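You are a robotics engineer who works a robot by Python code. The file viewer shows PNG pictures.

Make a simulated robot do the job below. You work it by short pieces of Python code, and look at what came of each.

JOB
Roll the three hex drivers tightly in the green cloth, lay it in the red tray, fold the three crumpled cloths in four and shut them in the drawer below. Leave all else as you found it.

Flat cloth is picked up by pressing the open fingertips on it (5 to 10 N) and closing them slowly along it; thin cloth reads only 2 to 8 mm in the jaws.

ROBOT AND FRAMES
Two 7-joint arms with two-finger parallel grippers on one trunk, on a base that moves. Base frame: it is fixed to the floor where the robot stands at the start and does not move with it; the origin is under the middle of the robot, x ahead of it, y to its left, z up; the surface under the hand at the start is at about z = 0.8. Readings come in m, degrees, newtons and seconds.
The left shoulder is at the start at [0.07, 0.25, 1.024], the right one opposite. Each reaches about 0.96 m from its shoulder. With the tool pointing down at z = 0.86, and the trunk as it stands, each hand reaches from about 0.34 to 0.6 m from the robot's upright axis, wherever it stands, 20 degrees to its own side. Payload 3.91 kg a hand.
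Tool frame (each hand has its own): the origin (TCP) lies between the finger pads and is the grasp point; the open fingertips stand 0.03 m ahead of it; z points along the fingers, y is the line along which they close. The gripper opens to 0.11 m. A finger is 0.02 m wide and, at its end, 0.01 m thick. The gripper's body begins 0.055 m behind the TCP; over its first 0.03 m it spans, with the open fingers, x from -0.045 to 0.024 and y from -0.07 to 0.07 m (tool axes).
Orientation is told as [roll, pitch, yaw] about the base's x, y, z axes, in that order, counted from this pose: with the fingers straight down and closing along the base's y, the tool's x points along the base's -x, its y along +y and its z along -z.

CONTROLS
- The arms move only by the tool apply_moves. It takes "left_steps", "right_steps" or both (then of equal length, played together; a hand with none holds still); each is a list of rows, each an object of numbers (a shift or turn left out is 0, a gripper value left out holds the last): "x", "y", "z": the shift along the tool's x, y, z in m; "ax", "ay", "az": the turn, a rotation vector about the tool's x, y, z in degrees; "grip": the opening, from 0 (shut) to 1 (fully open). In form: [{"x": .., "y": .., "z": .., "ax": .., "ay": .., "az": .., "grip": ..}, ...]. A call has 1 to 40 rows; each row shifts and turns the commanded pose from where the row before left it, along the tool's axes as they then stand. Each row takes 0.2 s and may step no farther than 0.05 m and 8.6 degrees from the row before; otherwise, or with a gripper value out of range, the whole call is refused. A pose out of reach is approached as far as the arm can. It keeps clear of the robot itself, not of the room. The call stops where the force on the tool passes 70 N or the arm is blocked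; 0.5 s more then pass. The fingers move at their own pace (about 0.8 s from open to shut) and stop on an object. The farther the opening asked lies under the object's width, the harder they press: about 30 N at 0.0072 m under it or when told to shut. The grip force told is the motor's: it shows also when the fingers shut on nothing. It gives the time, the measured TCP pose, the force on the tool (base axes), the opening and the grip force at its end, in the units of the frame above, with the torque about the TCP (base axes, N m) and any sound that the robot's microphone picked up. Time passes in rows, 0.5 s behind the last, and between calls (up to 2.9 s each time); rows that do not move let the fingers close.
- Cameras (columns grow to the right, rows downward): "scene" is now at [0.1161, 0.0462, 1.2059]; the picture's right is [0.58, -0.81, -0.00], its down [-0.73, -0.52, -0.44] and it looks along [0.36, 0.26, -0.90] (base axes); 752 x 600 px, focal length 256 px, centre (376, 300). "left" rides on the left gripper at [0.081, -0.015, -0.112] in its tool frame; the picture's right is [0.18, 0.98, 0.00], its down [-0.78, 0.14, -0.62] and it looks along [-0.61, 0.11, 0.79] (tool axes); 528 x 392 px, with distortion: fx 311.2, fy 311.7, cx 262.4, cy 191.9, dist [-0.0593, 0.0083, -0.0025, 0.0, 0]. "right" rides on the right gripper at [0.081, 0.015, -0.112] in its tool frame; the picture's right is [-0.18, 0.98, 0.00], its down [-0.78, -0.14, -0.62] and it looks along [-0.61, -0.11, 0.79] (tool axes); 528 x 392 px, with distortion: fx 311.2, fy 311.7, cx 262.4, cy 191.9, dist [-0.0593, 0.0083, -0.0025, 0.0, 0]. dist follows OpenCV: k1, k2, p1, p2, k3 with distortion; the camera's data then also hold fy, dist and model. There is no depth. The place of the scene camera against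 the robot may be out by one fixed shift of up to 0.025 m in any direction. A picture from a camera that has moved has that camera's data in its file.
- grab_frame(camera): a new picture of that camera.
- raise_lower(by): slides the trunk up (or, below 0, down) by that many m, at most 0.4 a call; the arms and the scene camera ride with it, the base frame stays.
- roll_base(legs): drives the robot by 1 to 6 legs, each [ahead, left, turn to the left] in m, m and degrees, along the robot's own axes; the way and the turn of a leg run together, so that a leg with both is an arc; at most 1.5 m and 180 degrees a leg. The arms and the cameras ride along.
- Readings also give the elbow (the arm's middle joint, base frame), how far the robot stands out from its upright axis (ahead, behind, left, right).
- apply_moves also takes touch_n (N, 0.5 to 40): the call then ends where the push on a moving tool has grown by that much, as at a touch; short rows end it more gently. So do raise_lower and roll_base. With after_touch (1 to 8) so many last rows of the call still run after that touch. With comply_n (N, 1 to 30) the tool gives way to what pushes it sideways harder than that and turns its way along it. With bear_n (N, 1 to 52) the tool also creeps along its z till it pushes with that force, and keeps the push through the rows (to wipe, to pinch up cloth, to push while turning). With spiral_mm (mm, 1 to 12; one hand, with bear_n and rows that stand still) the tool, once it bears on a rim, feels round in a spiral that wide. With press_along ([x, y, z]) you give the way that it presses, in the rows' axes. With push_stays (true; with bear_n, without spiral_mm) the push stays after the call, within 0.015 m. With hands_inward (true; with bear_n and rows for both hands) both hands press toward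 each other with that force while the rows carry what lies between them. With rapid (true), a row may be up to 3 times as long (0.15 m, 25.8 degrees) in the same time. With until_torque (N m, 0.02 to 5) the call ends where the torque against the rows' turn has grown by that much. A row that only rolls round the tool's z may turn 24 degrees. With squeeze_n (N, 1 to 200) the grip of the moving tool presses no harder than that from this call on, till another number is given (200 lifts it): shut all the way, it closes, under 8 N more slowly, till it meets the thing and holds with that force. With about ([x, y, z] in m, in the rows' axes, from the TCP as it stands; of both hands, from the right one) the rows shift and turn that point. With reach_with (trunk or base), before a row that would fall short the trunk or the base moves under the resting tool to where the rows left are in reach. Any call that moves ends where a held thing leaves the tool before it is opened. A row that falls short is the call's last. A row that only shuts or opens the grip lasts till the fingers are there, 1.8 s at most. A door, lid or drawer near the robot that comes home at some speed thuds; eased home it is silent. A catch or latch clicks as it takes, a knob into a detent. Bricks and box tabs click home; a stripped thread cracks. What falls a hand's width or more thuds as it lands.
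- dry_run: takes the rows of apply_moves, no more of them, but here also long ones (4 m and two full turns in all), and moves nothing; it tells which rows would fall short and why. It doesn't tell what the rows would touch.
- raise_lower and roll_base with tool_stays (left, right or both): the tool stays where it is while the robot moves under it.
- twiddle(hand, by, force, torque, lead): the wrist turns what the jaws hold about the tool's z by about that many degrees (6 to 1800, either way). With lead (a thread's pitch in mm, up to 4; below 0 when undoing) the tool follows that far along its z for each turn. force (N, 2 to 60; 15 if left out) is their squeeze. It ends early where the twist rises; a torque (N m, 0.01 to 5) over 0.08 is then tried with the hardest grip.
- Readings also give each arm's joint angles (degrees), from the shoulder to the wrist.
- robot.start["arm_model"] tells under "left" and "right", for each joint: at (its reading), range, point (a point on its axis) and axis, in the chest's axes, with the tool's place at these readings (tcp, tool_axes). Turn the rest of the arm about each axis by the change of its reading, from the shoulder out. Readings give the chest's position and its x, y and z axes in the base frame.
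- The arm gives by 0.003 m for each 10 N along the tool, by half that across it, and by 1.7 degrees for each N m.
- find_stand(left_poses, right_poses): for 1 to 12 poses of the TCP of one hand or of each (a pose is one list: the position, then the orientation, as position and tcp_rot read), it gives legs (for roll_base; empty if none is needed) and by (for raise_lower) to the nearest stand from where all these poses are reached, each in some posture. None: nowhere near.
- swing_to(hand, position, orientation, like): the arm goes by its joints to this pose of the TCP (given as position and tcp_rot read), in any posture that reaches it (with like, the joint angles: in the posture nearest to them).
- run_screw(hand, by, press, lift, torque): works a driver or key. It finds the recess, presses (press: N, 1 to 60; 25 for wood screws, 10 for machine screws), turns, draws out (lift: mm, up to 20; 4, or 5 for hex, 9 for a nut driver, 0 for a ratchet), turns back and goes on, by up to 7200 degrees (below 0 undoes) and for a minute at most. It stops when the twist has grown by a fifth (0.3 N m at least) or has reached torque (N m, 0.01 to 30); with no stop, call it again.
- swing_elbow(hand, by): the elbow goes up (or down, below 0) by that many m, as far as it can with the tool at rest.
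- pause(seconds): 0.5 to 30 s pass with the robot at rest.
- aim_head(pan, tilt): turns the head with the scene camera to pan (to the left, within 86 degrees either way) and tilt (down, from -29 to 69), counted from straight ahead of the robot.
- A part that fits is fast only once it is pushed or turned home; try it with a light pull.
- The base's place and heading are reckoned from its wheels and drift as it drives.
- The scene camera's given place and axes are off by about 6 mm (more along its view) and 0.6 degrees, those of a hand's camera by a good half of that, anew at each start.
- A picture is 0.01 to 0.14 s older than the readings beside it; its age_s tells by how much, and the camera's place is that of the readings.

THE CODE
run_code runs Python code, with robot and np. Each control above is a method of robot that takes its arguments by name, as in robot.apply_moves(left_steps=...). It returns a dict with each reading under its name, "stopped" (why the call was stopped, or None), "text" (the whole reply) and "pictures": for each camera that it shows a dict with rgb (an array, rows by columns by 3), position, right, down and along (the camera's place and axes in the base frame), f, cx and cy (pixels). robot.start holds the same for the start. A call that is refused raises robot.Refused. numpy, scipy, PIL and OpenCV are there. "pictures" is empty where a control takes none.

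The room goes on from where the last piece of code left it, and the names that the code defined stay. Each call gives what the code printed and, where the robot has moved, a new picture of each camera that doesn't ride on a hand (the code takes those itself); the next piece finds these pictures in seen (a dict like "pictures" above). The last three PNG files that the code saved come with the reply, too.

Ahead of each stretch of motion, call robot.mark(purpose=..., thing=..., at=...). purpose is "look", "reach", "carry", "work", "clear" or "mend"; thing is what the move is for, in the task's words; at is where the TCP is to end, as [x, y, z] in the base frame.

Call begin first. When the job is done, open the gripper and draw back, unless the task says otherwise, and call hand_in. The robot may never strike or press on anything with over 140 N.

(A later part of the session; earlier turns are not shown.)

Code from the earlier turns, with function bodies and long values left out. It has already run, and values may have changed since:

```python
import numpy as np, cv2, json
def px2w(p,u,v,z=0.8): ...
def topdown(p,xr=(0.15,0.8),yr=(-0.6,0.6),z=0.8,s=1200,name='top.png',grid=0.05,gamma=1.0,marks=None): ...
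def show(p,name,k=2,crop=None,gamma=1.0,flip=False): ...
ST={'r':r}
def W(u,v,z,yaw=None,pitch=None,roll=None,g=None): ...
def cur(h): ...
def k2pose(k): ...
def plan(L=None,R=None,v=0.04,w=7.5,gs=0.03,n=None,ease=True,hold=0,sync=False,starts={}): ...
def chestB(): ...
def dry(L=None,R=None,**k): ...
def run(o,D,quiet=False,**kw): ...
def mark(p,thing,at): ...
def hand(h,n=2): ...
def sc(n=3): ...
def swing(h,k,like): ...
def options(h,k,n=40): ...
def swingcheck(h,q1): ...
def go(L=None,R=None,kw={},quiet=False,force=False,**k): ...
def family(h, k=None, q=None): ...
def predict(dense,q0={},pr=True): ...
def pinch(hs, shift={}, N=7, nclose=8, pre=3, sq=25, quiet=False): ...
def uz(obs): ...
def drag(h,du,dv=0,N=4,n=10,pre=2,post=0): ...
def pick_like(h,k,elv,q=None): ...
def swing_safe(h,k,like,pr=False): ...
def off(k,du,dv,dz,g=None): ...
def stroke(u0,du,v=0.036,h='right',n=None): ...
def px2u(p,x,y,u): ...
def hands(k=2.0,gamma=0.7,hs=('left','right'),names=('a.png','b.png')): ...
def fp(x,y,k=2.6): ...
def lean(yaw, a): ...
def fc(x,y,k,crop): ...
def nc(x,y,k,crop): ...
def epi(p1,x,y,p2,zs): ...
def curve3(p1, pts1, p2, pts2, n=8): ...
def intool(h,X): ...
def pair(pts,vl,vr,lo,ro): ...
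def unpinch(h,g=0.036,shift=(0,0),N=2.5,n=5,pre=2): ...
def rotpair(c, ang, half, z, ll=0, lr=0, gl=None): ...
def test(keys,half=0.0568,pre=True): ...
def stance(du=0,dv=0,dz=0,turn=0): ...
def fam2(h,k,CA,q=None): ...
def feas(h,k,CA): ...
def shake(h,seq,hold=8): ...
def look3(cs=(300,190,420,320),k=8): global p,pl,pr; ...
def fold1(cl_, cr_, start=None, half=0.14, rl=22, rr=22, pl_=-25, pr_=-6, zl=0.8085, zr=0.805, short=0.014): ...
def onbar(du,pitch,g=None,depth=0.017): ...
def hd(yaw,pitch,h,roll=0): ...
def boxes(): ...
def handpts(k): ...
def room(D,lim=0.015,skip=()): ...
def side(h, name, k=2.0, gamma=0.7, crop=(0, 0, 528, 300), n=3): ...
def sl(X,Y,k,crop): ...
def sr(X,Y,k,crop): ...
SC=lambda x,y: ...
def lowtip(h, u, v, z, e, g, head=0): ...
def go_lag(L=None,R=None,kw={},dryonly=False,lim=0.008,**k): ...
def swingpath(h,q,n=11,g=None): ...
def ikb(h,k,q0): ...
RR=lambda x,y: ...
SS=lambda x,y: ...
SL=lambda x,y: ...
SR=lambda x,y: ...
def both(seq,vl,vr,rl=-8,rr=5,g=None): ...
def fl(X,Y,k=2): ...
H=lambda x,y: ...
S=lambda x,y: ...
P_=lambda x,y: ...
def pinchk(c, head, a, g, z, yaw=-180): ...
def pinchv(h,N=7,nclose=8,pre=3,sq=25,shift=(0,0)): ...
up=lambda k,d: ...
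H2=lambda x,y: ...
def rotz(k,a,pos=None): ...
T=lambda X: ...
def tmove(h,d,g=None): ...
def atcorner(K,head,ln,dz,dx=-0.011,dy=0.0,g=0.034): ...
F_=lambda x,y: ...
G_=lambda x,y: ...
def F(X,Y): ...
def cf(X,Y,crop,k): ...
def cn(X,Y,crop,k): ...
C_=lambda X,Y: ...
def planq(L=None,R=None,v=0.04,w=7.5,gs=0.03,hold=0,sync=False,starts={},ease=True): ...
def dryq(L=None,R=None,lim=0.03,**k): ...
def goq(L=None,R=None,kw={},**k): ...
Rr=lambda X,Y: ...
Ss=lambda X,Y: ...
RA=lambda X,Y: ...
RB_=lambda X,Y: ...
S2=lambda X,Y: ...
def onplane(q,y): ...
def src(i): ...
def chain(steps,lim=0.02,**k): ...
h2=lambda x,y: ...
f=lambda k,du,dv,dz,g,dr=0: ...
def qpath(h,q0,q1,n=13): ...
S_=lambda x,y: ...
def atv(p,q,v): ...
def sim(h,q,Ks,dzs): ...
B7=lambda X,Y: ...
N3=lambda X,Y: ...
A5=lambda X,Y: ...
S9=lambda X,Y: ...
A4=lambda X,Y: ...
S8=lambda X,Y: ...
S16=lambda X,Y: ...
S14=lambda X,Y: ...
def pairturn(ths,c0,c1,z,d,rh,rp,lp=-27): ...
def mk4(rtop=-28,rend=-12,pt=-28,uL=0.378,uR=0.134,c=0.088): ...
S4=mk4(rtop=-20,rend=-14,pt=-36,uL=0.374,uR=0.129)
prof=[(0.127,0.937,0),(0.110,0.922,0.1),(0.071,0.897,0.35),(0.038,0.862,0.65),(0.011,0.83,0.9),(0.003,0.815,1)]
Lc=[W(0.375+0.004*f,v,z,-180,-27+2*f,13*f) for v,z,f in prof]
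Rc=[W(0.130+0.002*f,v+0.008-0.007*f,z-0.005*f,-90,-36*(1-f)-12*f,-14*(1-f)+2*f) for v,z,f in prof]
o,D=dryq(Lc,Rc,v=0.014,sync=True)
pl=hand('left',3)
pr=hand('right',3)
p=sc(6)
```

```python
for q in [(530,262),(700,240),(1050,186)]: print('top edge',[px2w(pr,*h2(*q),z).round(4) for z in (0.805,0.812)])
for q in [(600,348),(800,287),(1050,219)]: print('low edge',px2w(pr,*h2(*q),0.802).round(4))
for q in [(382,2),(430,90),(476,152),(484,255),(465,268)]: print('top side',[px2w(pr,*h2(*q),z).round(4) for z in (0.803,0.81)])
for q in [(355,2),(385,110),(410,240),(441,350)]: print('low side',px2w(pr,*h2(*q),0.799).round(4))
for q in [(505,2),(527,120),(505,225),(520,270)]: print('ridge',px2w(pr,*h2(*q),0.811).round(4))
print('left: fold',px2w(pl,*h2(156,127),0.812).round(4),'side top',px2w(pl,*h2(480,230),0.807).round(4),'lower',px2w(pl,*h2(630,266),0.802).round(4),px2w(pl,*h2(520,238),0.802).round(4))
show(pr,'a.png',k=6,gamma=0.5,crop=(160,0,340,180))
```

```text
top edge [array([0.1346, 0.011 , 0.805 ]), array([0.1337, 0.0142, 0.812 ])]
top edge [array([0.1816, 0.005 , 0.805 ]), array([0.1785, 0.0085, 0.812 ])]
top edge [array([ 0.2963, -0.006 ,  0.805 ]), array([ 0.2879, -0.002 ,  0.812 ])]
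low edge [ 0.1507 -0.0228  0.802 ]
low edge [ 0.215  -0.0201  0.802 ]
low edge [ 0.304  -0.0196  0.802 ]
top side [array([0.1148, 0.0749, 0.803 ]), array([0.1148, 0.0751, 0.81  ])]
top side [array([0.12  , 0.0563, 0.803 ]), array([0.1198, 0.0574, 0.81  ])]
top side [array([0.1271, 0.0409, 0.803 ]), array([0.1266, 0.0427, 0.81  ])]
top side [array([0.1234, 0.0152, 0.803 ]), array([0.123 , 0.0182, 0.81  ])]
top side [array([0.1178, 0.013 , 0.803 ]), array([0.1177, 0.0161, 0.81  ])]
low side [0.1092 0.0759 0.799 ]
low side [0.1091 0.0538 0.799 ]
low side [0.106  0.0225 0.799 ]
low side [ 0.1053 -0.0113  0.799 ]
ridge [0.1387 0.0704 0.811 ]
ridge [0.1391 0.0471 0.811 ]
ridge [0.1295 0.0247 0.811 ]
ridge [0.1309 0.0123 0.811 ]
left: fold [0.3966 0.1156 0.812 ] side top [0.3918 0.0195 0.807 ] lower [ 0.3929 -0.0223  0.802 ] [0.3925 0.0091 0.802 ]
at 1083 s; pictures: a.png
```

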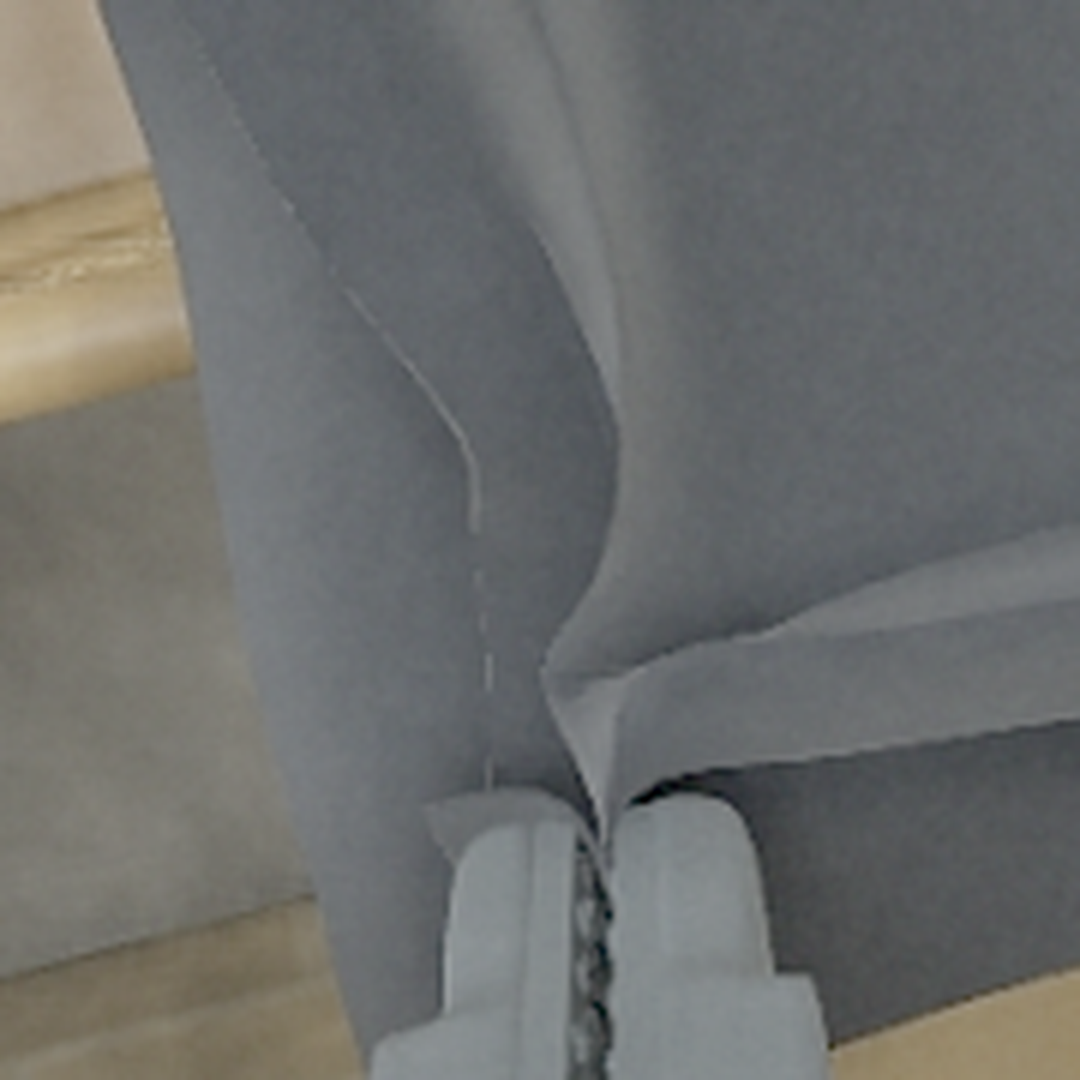

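```python
kl=cur('left'); kr=cur('right')
f=lambda k,du,dv,dz,g,dr=0: W(k[0]+du,k[1]+dv,k[2]+dz,k[3],k[4],k[5]+dr,g)
L=[f(kl,-0.002,-0.003,0,None)]; R=[f(kr,-0.001,-0.023,0.001,None,4)]
o,D=dryq(L,R,v=0.006,sync=True)
mark('work','black cloth: first fold',R[-1][:3])
goq(L,R,v=0.006,sync=True,hold=1)
pl=hand('left',3); pr=hand('right',3); p=sc(6)
show(pl,'a.png',k=2,gamma=0.6); show(pr,'b.png',k=2,gamma=0.55); topdown(p,(0.06,0.44),(-0.12,0.2),0.804,2400,'c.png',0.02,0.6)
```

```text
6 rows: every row is in reach
 model left err 0.0001 elbow v 0.21 0.21 zmin 1.2 j6 62 end [0.1  0.21 1.2 ] [  62.  -13. -112.   29.   56.  -62. -103.]
 model right err 0.0001 elbow v -0.15 -0.14 zmin 0.99 j6 87 end [-0.27 -0.15  0.99] [  3.   6. -27.  98.   9. -86. 107.]
  shelf distance 0.505
  left {'fingers/bench': (0.0077, 0)}
  right {'fingers/bench': (0.0086, 0)}
  hands apart 0.078 6
t=1085.0 stop=None base=[-0.2985, 0.1901, -18.6] chest z=1.3864
 left: P[ 0.3645 -0.0081  0.8413] tip[ 0.3768 -0.0013  0.8148] rpy[-13.2  25.  179.9] F[-1.5 -0.5  1.3] op=0.0018 gf=29.3 el[0.1  0.21 1.2 ] q[  62  -13 -112   31   56  -62 -102]
 right: P[ 0.1242 -0.0237  0.8401] tip[ 0.1304 -0.0207  0.8109] rpy[ 12.2   5.7 -89.1] F[ 2.4  0.  -0.5] op=0.0018 gf=30.1 el[-0.27 -0.16  0.99] q[  3   6 -28  99   9 -85 108]
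  | left joints allow a turn about the tool's z of: [70.0, -280.0]
  | right joints allow a turn about the tool's z of: [50.0, -360.0]
  | stops so far: 1
at 1085 s; pictures: scene, a.png, b.png, c.png
```

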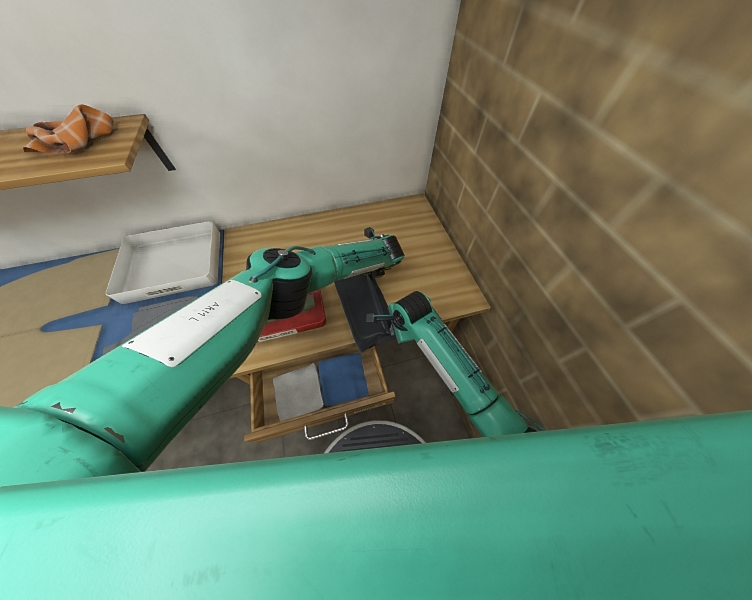

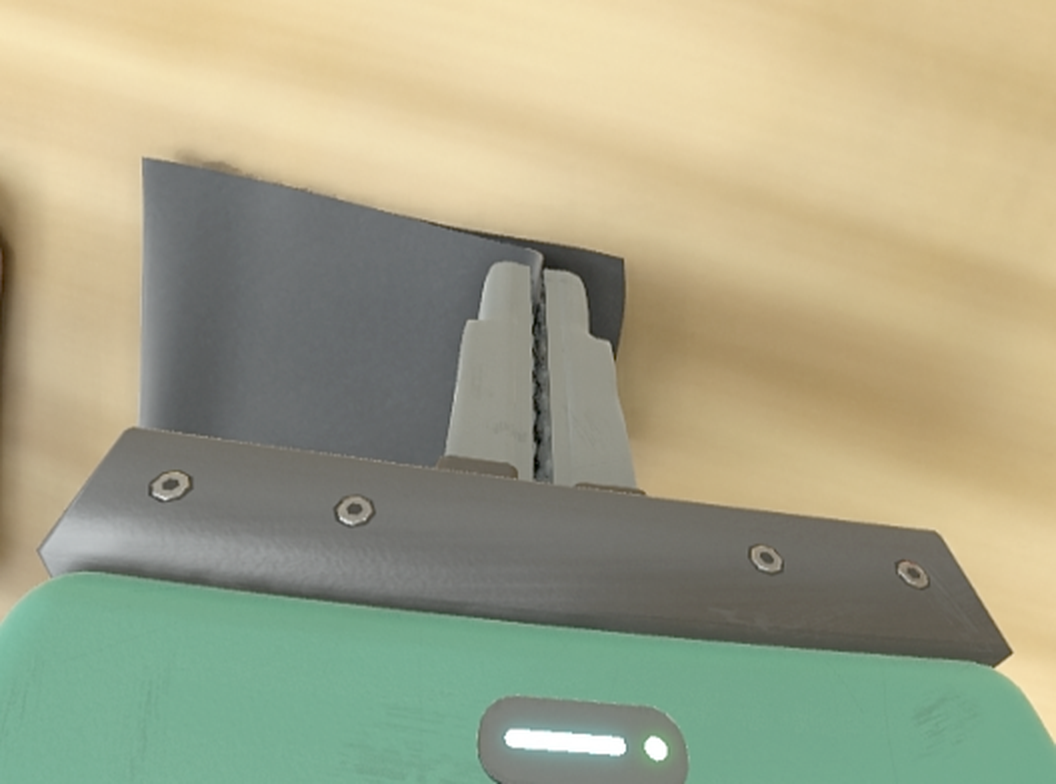

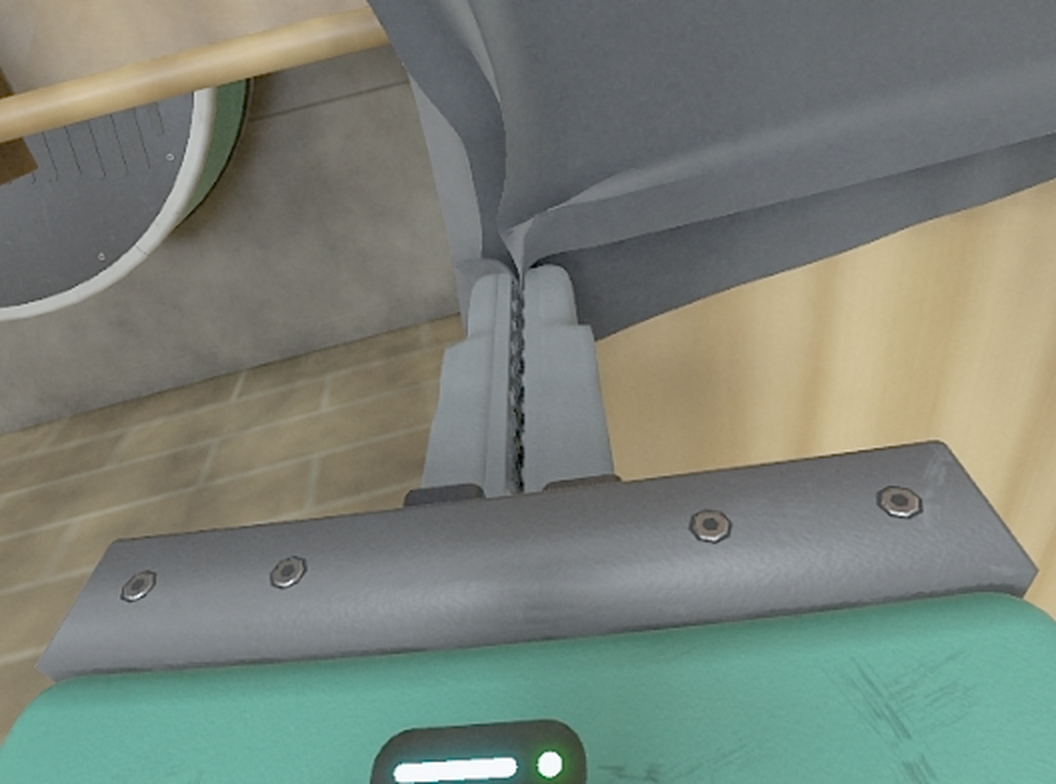

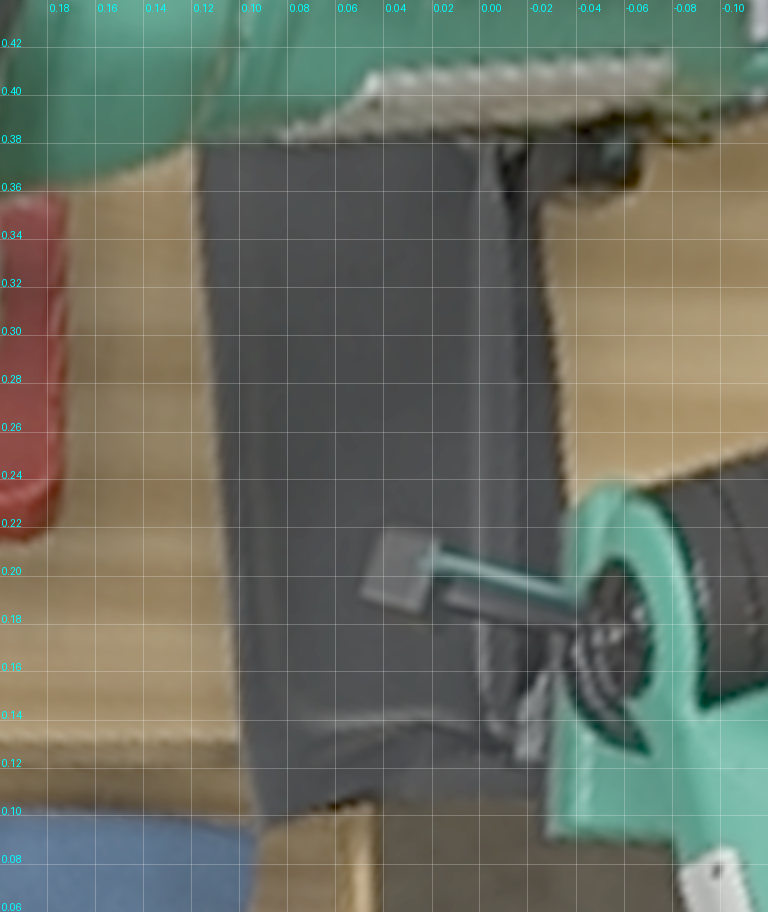

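```python
kl=cur('left'); kr=cur('right')
L=[f(kl,0,-0.001,0,0.012),f(kl,-0.001,-0.009,0.001,0.02,-2),f(kl,-0.002,-0.021,0.006,0.022,-5),f(kl,-0.008,-0.023,0.048,0.03,-9)]
R=[f(kr,-0.001,-0.001,0,0.012),f(kr,-0.004,-0.007,0.001,0.02),f(kr,-0.009,-0.016,0.004,0.024),f(kr,-0.03,-0.018,0.04,0.032,-4)]
o,D=dry(L,R,v=0.012,gs=0.006,sync=True); room(D,0.025)
mark('clear','black cloth',L[-1][:3])
go(L,R,v=0.012,gs=0.006,sync=True)
pl=hand('left',3); pr=hand('right',3); p=sc(6)
show(pl,'a.png',k=2,gamma=0.6); show(pr,'b.png',k=2,gamma=0.55); topdown(p,(0.06,0.44),(-0.12,0.2),0.804,2400,'c.png',0.02,0.6)
```

```text
10 rows: every row is in reach
 model left err 0.0002 elbow v 0.21 0.26 zmin 1.2 j6 62 end [0.14 0.26 1.23] [  68.   -5. -110.   49.   55.  -61.  -96.]
 model right err 0.0001 elbow v -0.17 -0.16 zmin 0.99 j6 93 end [-0.29 -0.17  0.99] [  1.   8. -28. 109.   5. -93. 110.]
  shelf distance 0.446
  left {'fingers/bench': (0.0065, 3)}
  right {'fingers/bench': (0.0088, 1)}
  hands apart 0.08 0
t=1093.2 stop=None base=[-0.2985, 0.1901, -18.6] chest z=1.3864
 left: P[ 0.3562 -0.0245  0.8902] tip[ 0.3688 -0.0224  0.8631] rpy[ -4.2  24.9 179.8] F[ 0.1 -0.6 -0.2] op=0.0291 gf=0.0 el[0.14 0.26 1.24] q[  69   -4 -111   50   56  -61  -95]
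 right: P[ 0.0954 -0.0382  0.8805] tip[ 0.1015 -0.0371  0.8511] rpy[ 11.7   2.1 -89.8] F[ 0.7 -0.5 -0.6] op=0.03 gf=0.1 el[-0.29 -0.17  0.99] q[  1   9 -28 109   6 -93 110]
  | left joints allow a turn about the tool's z of: [80.0, -300.0]
  | right joints allow a turn about the tool's z of: [60.0, -360.0]
  | stops so far: 1
at 1093 s; pictures: scene, a.png, b.png, c.png
```

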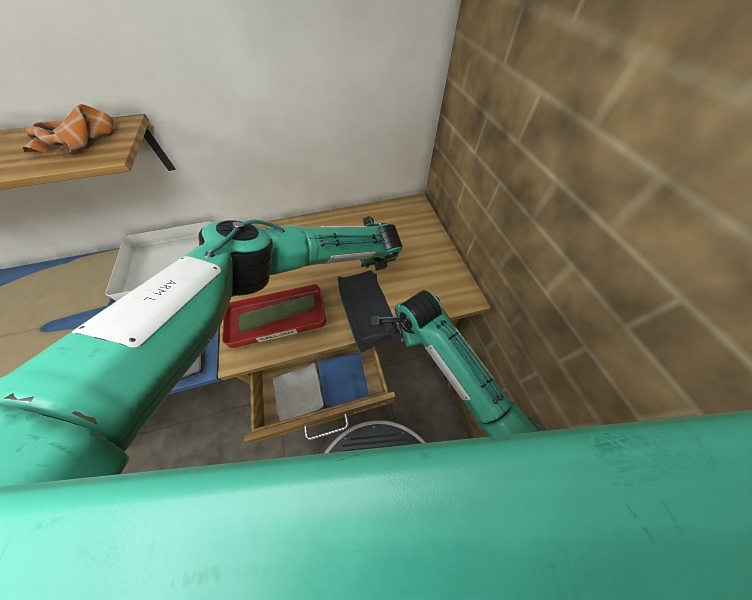

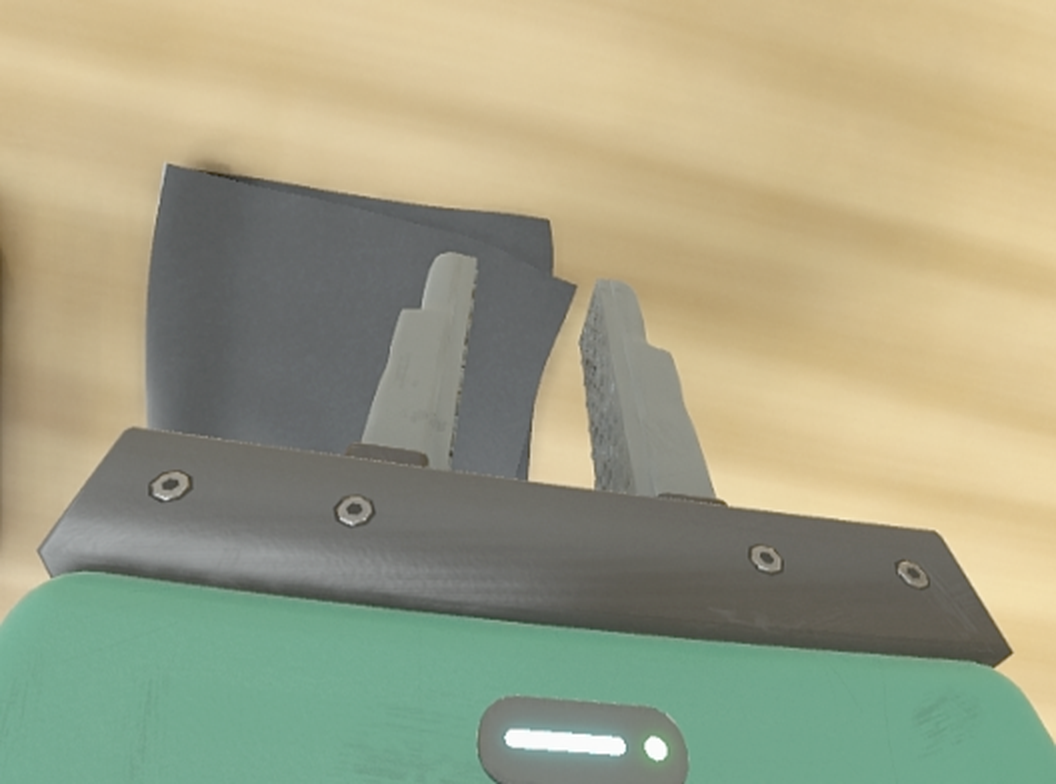

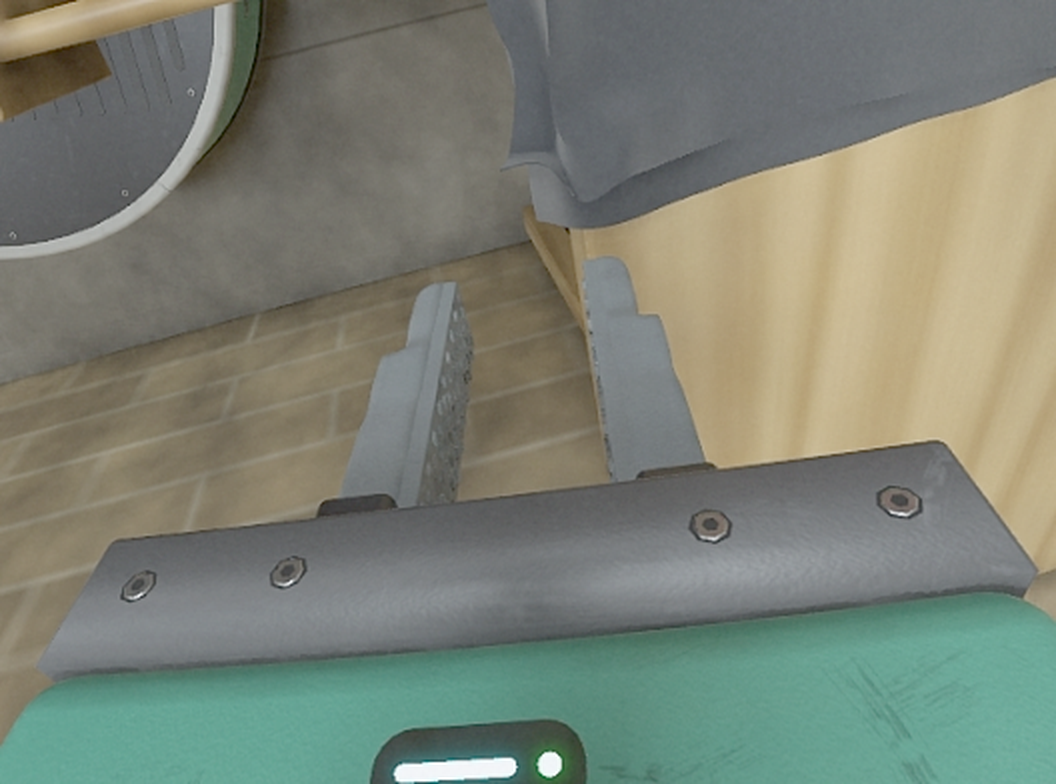

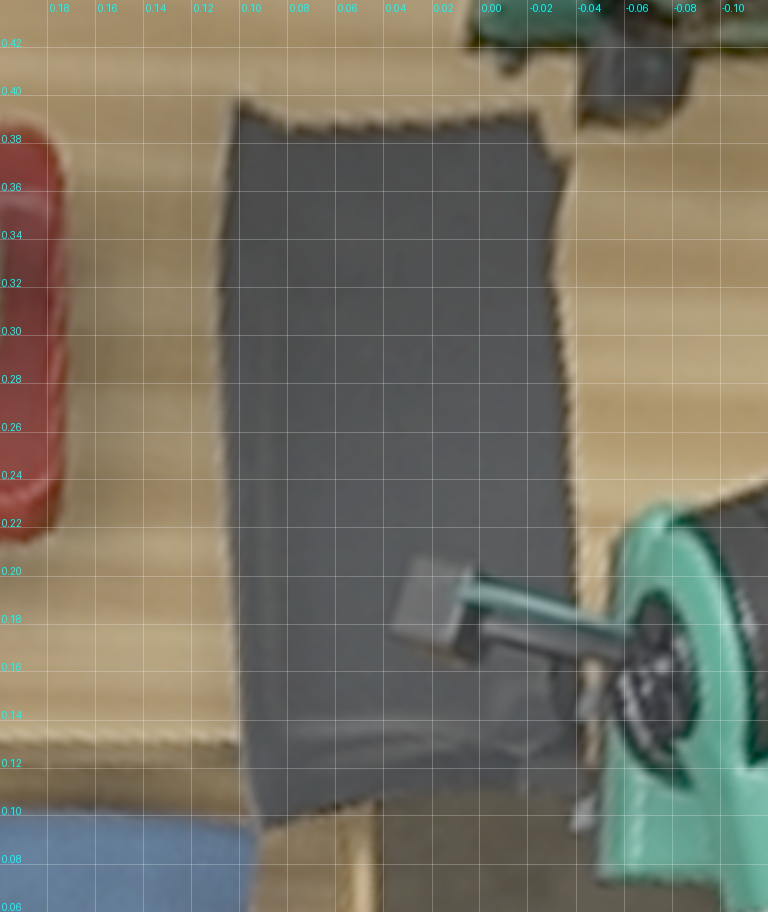

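```python
pr=hand('right',8)
show(pr,'a.png',k=7,gamma=0.5,crop=(220,0,390,140))
for q in [(502,168),(590,203),(540,220),(570,228),(700,195),(1000,95),(512,150),(490,20),(548,100)]: print(q,[px2w(pr,*h2(*q),z).round(4) for z in (0.79,0.802,0.812)])
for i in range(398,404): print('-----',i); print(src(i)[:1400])
```

```text
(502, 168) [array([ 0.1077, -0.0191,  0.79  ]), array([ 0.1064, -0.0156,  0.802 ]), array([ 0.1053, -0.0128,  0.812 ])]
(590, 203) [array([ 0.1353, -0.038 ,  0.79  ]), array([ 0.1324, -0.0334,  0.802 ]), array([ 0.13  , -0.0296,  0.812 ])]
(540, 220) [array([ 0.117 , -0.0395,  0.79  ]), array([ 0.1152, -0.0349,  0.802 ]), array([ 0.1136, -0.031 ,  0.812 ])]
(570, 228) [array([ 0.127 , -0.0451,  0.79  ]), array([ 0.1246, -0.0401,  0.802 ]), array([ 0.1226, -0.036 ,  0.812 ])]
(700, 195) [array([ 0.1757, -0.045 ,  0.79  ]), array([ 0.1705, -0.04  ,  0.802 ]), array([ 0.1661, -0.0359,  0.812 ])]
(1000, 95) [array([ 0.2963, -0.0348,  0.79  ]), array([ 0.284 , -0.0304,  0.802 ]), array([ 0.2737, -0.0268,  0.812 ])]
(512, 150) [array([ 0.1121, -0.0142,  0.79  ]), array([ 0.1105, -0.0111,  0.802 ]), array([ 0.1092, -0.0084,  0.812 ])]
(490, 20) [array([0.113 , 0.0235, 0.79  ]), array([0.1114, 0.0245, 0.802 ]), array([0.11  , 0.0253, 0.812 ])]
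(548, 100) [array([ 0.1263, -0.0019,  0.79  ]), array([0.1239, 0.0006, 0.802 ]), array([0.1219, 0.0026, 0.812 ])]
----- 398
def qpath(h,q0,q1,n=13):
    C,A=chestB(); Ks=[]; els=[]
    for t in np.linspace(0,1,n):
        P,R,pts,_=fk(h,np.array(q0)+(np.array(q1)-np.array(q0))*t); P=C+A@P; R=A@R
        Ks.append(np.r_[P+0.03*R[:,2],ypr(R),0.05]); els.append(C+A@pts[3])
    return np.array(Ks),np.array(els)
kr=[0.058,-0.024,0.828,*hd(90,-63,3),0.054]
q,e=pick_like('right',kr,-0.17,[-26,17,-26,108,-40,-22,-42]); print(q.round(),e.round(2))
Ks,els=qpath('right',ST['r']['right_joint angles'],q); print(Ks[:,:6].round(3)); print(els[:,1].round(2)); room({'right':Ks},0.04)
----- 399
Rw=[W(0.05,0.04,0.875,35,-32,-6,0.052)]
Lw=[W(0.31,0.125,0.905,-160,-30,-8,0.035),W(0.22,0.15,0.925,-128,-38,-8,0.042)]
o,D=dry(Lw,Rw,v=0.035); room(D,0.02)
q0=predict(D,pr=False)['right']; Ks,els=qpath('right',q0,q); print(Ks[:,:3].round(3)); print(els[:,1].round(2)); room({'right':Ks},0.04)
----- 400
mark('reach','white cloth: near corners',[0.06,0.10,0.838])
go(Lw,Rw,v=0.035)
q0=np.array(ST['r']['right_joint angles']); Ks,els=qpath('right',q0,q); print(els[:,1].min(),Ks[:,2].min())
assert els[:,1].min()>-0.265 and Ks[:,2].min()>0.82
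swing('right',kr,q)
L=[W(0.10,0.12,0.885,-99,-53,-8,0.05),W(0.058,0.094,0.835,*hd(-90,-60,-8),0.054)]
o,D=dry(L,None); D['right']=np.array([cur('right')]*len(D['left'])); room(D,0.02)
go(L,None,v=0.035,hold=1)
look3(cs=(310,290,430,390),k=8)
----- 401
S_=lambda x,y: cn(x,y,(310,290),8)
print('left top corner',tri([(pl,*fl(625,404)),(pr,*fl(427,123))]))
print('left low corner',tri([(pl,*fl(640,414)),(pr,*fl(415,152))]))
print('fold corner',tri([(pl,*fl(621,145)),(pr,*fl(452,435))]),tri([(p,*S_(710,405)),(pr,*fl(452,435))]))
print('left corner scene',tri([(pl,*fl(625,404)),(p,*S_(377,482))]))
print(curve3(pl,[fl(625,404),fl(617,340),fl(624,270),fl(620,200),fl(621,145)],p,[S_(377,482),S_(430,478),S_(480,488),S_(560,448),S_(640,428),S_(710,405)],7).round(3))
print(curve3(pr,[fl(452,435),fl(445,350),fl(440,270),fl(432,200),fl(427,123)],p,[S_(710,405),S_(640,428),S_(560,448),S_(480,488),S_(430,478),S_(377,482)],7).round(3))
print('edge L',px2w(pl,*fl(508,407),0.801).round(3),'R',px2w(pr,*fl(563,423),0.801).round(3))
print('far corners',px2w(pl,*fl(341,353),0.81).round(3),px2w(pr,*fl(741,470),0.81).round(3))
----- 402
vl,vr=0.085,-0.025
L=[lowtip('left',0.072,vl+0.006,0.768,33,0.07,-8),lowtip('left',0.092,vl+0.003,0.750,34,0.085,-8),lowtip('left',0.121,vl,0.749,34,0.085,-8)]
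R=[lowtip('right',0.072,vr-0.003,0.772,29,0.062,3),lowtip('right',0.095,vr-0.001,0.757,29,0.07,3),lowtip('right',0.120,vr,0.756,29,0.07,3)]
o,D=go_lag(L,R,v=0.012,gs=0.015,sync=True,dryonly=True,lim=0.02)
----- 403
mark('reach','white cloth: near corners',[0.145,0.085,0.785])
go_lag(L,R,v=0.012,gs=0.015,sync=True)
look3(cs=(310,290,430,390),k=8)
at 1093 s; pictures: a.png
```

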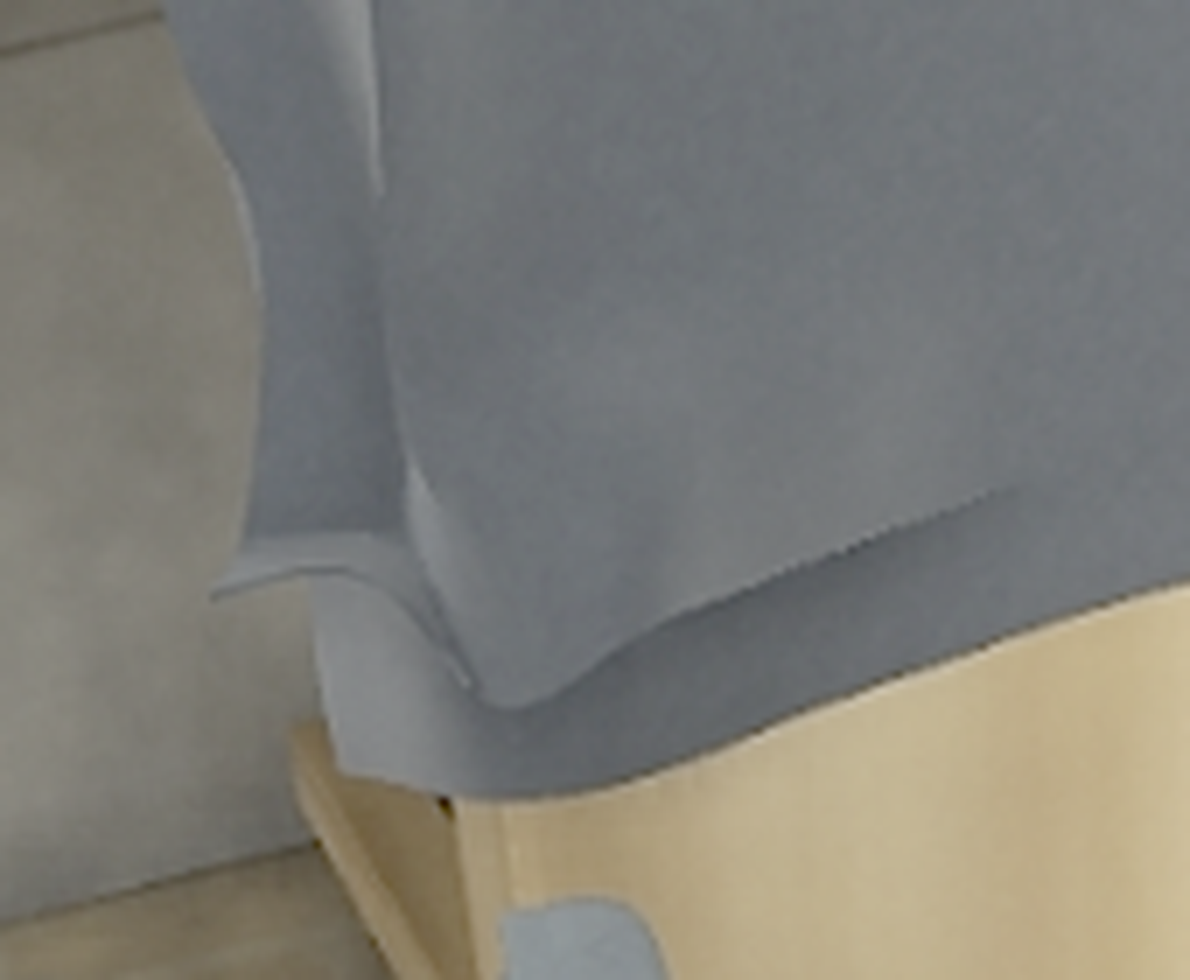

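```python
kr=[0.058,-0.022,0.828,*hd(90,-63,3),0.054]
q,e=pick_like('right',kr,-0.17,[-26,14,-30,107,-50,-23,-35]); print(q.round(),e.round(2))
Ks,els=qpath('right',ST['r']['right_joint angles'],q); print(Ks[:,:6].round(3)); print(els[:,1].round(2)); room({'right':Ks,'left':np.array([cur('left')]*len(Ks))},0.04)
Lw=[W(0.32,0.04,0.905,-165,-29,-3,0.035),W(0.22,0.12,0.925,-128,-38,-8,0.042),W(0.10,0.115,0.885,-99,-53,-8,0.05),W(0.058,0.088,0.835,*hd(-90,-60,-10),0.054)]
o,D=dry(Lw,None,v=0.035); D['right']=np.array([kr]*len(D['left'])); room(D,0.03)
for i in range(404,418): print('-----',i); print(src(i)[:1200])
```

```text
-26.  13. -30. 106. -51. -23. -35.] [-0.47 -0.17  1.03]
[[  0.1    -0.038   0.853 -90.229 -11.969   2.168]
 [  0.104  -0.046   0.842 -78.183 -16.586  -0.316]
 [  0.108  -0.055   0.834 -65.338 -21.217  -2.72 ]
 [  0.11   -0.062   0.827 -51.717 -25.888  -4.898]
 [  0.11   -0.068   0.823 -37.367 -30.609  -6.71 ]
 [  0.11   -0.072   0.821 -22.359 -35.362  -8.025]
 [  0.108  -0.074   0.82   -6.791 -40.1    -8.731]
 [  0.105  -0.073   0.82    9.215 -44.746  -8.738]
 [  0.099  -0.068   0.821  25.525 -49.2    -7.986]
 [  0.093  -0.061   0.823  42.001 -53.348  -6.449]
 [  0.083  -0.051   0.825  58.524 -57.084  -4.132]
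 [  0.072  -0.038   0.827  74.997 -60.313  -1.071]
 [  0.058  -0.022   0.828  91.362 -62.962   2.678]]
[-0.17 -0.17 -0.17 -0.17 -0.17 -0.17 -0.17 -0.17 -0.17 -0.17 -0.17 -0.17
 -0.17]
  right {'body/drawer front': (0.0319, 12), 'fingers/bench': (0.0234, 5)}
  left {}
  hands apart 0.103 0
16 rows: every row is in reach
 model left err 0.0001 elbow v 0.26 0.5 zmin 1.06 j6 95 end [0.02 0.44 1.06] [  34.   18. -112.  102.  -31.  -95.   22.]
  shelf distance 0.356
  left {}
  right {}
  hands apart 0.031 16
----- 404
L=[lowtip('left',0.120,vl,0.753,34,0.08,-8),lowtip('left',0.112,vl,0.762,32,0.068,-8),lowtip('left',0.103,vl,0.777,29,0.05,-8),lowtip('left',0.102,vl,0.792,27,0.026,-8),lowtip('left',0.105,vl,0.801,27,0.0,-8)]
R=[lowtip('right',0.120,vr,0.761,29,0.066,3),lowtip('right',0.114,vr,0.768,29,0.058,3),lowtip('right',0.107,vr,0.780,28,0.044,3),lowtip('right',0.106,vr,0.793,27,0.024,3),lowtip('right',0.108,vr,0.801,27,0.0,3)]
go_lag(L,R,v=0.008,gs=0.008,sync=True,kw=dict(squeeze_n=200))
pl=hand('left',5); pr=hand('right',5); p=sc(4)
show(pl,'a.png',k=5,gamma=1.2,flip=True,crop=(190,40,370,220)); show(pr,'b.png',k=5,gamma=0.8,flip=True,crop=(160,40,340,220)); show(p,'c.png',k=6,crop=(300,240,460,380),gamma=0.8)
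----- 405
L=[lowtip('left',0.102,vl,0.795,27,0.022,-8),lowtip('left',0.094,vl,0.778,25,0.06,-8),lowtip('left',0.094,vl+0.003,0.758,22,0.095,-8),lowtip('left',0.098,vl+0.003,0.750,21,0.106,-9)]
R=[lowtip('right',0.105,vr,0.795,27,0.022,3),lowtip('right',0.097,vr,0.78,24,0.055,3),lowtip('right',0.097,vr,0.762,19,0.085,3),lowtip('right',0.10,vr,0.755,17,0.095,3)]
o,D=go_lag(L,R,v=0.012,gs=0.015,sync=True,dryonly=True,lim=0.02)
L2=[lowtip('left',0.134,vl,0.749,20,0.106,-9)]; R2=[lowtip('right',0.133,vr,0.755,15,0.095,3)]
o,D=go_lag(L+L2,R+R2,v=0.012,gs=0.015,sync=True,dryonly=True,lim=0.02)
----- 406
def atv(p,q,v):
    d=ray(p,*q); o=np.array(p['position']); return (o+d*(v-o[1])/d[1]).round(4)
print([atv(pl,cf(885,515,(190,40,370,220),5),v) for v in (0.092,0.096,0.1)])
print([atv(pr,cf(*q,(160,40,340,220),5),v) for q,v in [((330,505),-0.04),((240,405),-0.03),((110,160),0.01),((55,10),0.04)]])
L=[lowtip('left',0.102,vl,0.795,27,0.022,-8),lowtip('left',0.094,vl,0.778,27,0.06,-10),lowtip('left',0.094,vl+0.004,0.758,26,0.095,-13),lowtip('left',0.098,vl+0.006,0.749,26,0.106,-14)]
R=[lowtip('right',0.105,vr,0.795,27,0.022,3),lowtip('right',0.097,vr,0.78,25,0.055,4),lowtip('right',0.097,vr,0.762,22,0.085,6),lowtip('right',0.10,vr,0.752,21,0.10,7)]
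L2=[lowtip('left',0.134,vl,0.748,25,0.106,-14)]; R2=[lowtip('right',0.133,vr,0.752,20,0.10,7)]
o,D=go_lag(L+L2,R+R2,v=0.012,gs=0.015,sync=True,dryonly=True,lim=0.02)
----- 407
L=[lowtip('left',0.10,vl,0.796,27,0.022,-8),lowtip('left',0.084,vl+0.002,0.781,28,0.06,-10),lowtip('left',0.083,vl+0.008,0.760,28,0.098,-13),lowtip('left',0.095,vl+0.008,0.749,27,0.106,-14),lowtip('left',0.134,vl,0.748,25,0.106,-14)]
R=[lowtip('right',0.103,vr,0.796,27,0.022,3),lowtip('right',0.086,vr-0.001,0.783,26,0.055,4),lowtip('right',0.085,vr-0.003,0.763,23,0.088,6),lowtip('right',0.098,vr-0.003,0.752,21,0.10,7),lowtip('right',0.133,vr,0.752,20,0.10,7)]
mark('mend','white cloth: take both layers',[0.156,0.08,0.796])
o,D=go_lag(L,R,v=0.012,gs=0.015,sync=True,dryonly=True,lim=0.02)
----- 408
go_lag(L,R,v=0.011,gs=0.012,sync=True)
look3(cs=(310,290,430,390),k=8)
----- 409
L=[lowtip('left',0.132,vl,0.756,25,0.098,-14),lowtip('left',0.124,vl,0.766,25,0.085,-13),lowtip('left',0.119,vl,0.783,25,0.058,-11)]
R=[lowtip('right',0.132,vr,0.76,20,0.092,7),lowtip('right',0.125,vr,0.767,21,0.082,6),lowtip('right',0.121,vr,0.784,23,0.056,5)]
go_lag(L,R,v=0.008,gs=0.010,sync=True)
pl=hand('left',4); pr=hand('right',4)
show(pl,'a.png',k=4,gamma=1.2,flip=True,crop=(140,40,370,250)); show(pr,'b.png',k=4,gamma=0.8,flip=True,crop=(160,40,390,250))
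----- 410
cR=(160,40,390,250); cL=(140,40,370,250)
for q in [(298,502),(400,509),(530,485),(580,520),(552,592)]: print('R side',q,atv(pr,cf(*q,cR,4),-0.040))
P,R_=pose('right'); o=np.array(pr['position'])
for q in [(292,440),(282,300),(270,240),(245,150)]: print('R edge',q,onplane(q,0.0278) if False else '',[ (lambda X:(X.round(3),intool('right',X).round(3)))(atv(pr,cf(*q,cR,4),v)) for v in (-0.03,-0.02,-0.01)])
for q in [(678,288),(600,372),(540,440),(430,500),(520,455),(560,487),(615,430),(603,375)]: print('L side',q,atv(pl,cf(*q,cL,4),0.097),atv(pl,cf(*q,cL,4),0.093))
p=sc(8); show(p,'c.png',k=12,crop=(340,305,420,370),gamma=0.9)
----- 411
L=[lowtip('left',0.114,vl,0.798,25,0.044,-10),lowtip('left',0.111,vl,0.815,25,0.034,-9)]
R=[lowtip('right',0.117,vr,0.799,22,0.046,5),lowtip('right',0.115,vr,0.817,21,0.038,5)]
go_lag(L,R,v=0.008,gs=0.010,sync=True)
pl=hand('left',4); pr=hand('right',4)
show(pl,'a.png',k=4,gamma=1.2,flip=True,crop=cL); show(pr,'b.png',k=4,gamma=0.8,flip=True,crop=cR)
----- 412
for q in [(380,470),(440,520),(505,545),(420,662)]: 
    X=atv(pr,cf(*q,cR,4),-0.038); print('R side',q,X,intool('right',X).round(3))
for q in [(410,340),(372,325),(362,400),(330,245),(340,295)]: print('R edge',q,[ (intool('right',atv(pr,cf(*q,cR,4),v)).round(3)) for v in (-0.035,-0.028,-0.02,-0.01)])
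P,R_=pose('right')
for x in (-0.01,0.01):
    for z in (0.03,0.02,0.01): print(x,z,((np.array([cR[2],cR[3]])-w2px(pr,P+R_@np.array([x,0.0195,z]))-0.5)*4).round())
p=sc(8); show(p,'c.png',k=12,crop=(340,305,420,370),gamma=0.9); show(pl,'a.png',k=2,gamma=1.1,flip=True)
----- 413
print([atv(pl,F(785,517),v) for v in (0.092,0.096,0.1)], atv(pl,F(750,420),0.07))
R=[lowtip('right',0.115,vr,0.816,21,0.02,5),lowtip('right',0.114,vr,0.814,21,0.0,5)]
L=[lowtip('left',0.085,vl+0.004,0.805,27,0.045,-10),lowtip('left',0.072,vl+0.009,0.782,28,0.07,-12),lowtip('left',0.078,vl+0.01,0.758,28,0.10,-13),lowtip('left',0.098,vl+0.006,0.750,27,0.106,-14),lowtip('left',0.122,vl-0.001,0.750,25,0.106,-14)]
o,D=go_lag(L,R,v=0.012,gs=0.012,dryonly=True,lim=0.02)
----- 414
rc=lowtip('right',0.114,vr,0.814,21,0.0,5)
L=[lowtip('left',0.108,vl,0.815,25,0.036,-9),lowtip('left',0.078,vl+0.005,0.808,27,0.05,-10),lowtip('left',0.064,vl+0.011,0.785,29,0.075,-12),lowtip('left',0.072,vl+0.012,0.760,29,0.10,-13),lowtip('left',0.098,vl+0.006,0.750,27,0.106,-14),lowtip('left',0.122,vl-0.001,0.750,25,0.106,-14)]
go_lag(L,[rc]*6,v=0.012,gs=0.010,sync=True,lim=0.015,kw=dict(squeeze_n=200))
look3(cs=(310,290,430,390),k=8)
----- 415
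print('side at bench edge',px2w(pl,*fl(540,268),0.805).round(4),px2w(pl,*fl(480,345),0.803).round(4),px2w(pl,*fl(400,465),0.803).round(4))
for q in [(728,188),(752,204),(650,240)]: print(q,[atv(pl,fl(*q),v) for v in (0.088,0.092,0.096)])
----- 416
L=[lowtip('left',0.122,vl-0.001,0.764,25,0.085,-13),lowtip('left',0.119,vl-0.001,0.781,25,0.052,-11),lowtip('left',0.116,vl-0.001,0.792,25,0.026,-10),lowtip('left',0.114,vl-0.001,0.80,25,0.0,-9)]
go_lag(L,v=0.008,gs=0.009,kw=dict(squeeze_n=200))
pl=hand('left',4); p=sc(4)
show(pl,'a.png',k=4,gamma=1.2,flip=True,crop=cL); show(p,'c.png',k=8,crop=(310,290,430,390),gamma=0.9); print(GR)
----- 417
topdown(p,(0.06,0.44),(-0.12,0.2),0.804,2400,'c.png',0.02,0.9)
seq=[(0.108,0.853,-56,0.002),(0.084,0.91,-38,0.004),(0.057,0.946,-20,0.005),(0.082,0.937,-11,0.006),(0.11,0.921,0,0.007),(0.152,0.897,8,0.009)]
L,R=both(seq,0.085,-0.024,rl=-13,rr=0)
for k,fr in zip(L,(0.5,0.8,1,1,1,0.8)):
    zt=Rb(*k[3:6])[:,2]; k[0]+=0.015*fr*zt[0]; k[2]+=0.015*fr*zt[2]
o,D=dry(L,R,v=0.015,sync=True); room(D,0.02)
at 1093 s; pictures: scene
```

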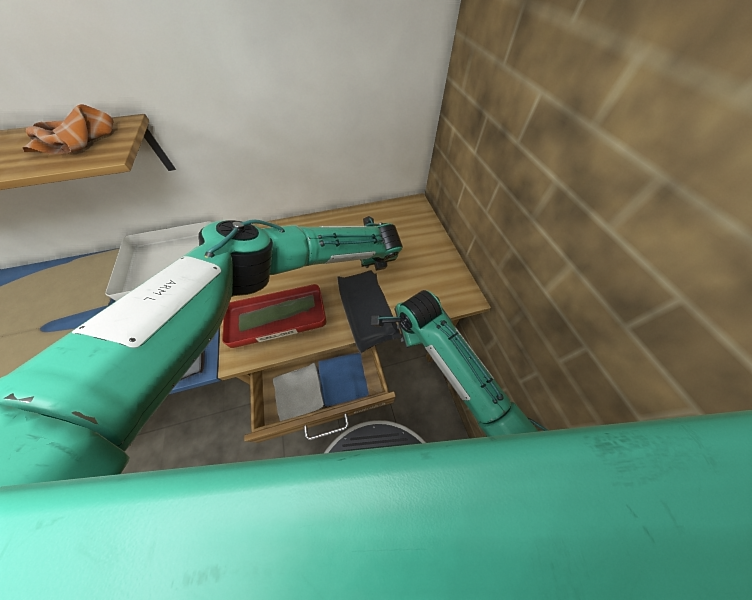

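```python
Rw=[W(0.075,-0.025,0.865,-70,-20,-2,0.052)]
Lw=[W(0.32,0.04,0.905,-165,-29,-3,0.035),W(0.22,0.13,0.925,-128,-38,-8,0.042)]
o,D=dry(Lw,Rw,v=0.035); room(D,0.02)
mark('reach','black cloth: near corners',[0.06,0.088,0.835])
go(Lw,Rw,v=0.035)
q0=np.array(ST['r']['right_joint angles']); Ks,els=qpath('right',q0,q); print(els[:,1].min(),Ks[:,2].min(),Ks[:,0].max()); room({'right':Ks,'left':np.array([cur('left')]*len(Ks))},0.03)
assert els[:,1].min()>-0.255 and Ks[:,2].min()>0.82
swing('right',kr,q)
L=[W(0.10,0.115,0.885,-99,-53,-8,0.05),W(0.058,0.090,0.835,*hd(-90,-60,-10),0.054)]
o,D=dry(L,None); D['right']=np.array([cur('right')]*len(D['left'])); room(D,0.02)
go(L,None,v=0.035,hold=1)
pl=hand('left',4); pr=hand('right',4); p=sc(6)
show(pl,'a.png',k=2,gamma=0.55,flip=True,crop=(0,0,528,280)); show(pr,'b.png',k=2,gamma=0.5,flip=True,crop=(0,0,528,280)); show(p,'c.png',k=8,crop=(310,290,430,390),gamma=0.6)
```

```text
10 rows: every row is in reach
 model left err 0.0 elbow v 0.26 0.51 zmin 1.22 j6 75 end [0.13 0.51 1.22] [  62.   31. -105.  112.   14.  -75.  -20.]
 model right err 0.0002 elbow v -0.21 -0.17 zmin 0.99 j6 93 end [-0.31 -0.21  1.  ] [ -1.  15. -39. 115.  -1. -89. 101.]
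  shelf distance 0.357
  left {}
  right {}
  hands apart 0.075 10
t=1096.2 stop=None base=[-0.2985, 0.1901, -18.6] chest z=1.386
 left: P[0.2015 0.1343 0.9474] tip[0.2198 0.13   0.924 ] rpy[  35.4   16.9 -125.4] F[ 0.5 -0.5  0. ] op=0.0405 gf=0.0 el[0.12 0.51 1.21] q[  61   31 -105  112   14  -75  -20]
 right: P[ 0.0639 -0.0241  0.8931] tip[ 0.0742 -0.0252  0.865 ] rpy[ 18.4  -8.7 -71.6] F[ 0.8 -0.5 -0.5] op=0.0513 gf=0.0 el[-0.31 -0.21  1.  ] q[ -2  15 -38 116  -1 -88 101]
  | left joints allow a turn about the tool's z of: [190.0, -270.0]
  | right joints allow a turn about the tool's z of: [80.0, -360.0]
  | stops so far: 1
-0.20813323215126686 0.8279173850890209 0.09594040866173915
  right {}
  left {}
  hands apart 0.078 0
t=1099.4 stop=None base=[-0.2985, 0.1901, -18.6] chest z=1.3866
 left: P[0.2016 0.1344 0.9474] tip[0.2199 0.1302 0.924 ] rpy[  35.4   16.9 -125.4] F[ 0.3 -0.5  0.1] op=0.0405 gf=0.1 el[0.12 0.51 1.21] q[  61   31 -105  112   14  -75  -20]
 right: P[ 0.0305 -0.0235  0.8412] tip[ 0.0571 -0.0222  0.8275] rpy[-62.9   0.3  92.9] F[ 0.7 -1.8 -0.8] op=0.0513 gf=0.1 el[-0.47 -0.17  1.03] q[-26  13 -30 107 -51 -23 -35]
  | stops so far: 1
8 rows: every row is in reach
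 model left err 0.0 elbow v 0.45 0.51 zmin 1.06 j6 95 end [0.01 0.45 1.06] [  33.   18. -111.  102.  -31.  -95.   21.]
  shelf distance 0.387
  left {}
  right {}
  hands apart 0.032 8
t=1101.5 stop=None base=[-0.2985, 0.1901, -18.6] chest z=1.3865
 left: P[0.0324 0.0944 0.8499] tip[0.058  0.0899 0.835 ] rpy[  60.2    0.1 -100. ] F[0.  0.  0.3] op=0.0543 gf=0.1 el[0.01 0.45 1.06] q[  33   18 -111  102  -32  -95   21]
 right: P[ 0.0308 -0.0236  0.8415] tip[ 0.0574 -0.0223  0.8278] rpy[-62.9   0.1  92.8] F[ 0.7 -1.8 -0.9] op=0.0513 gf=0.2 el[-0.47 -0.17  1.03] q[-26  13 -30 107 -51 -24 -35]
  | left joints allow a turn about the tool's z of: [230.0, -200.0]
  | stops so far: 1
at 1102 s; pictures: scene, a.png, b.png, c.png
```

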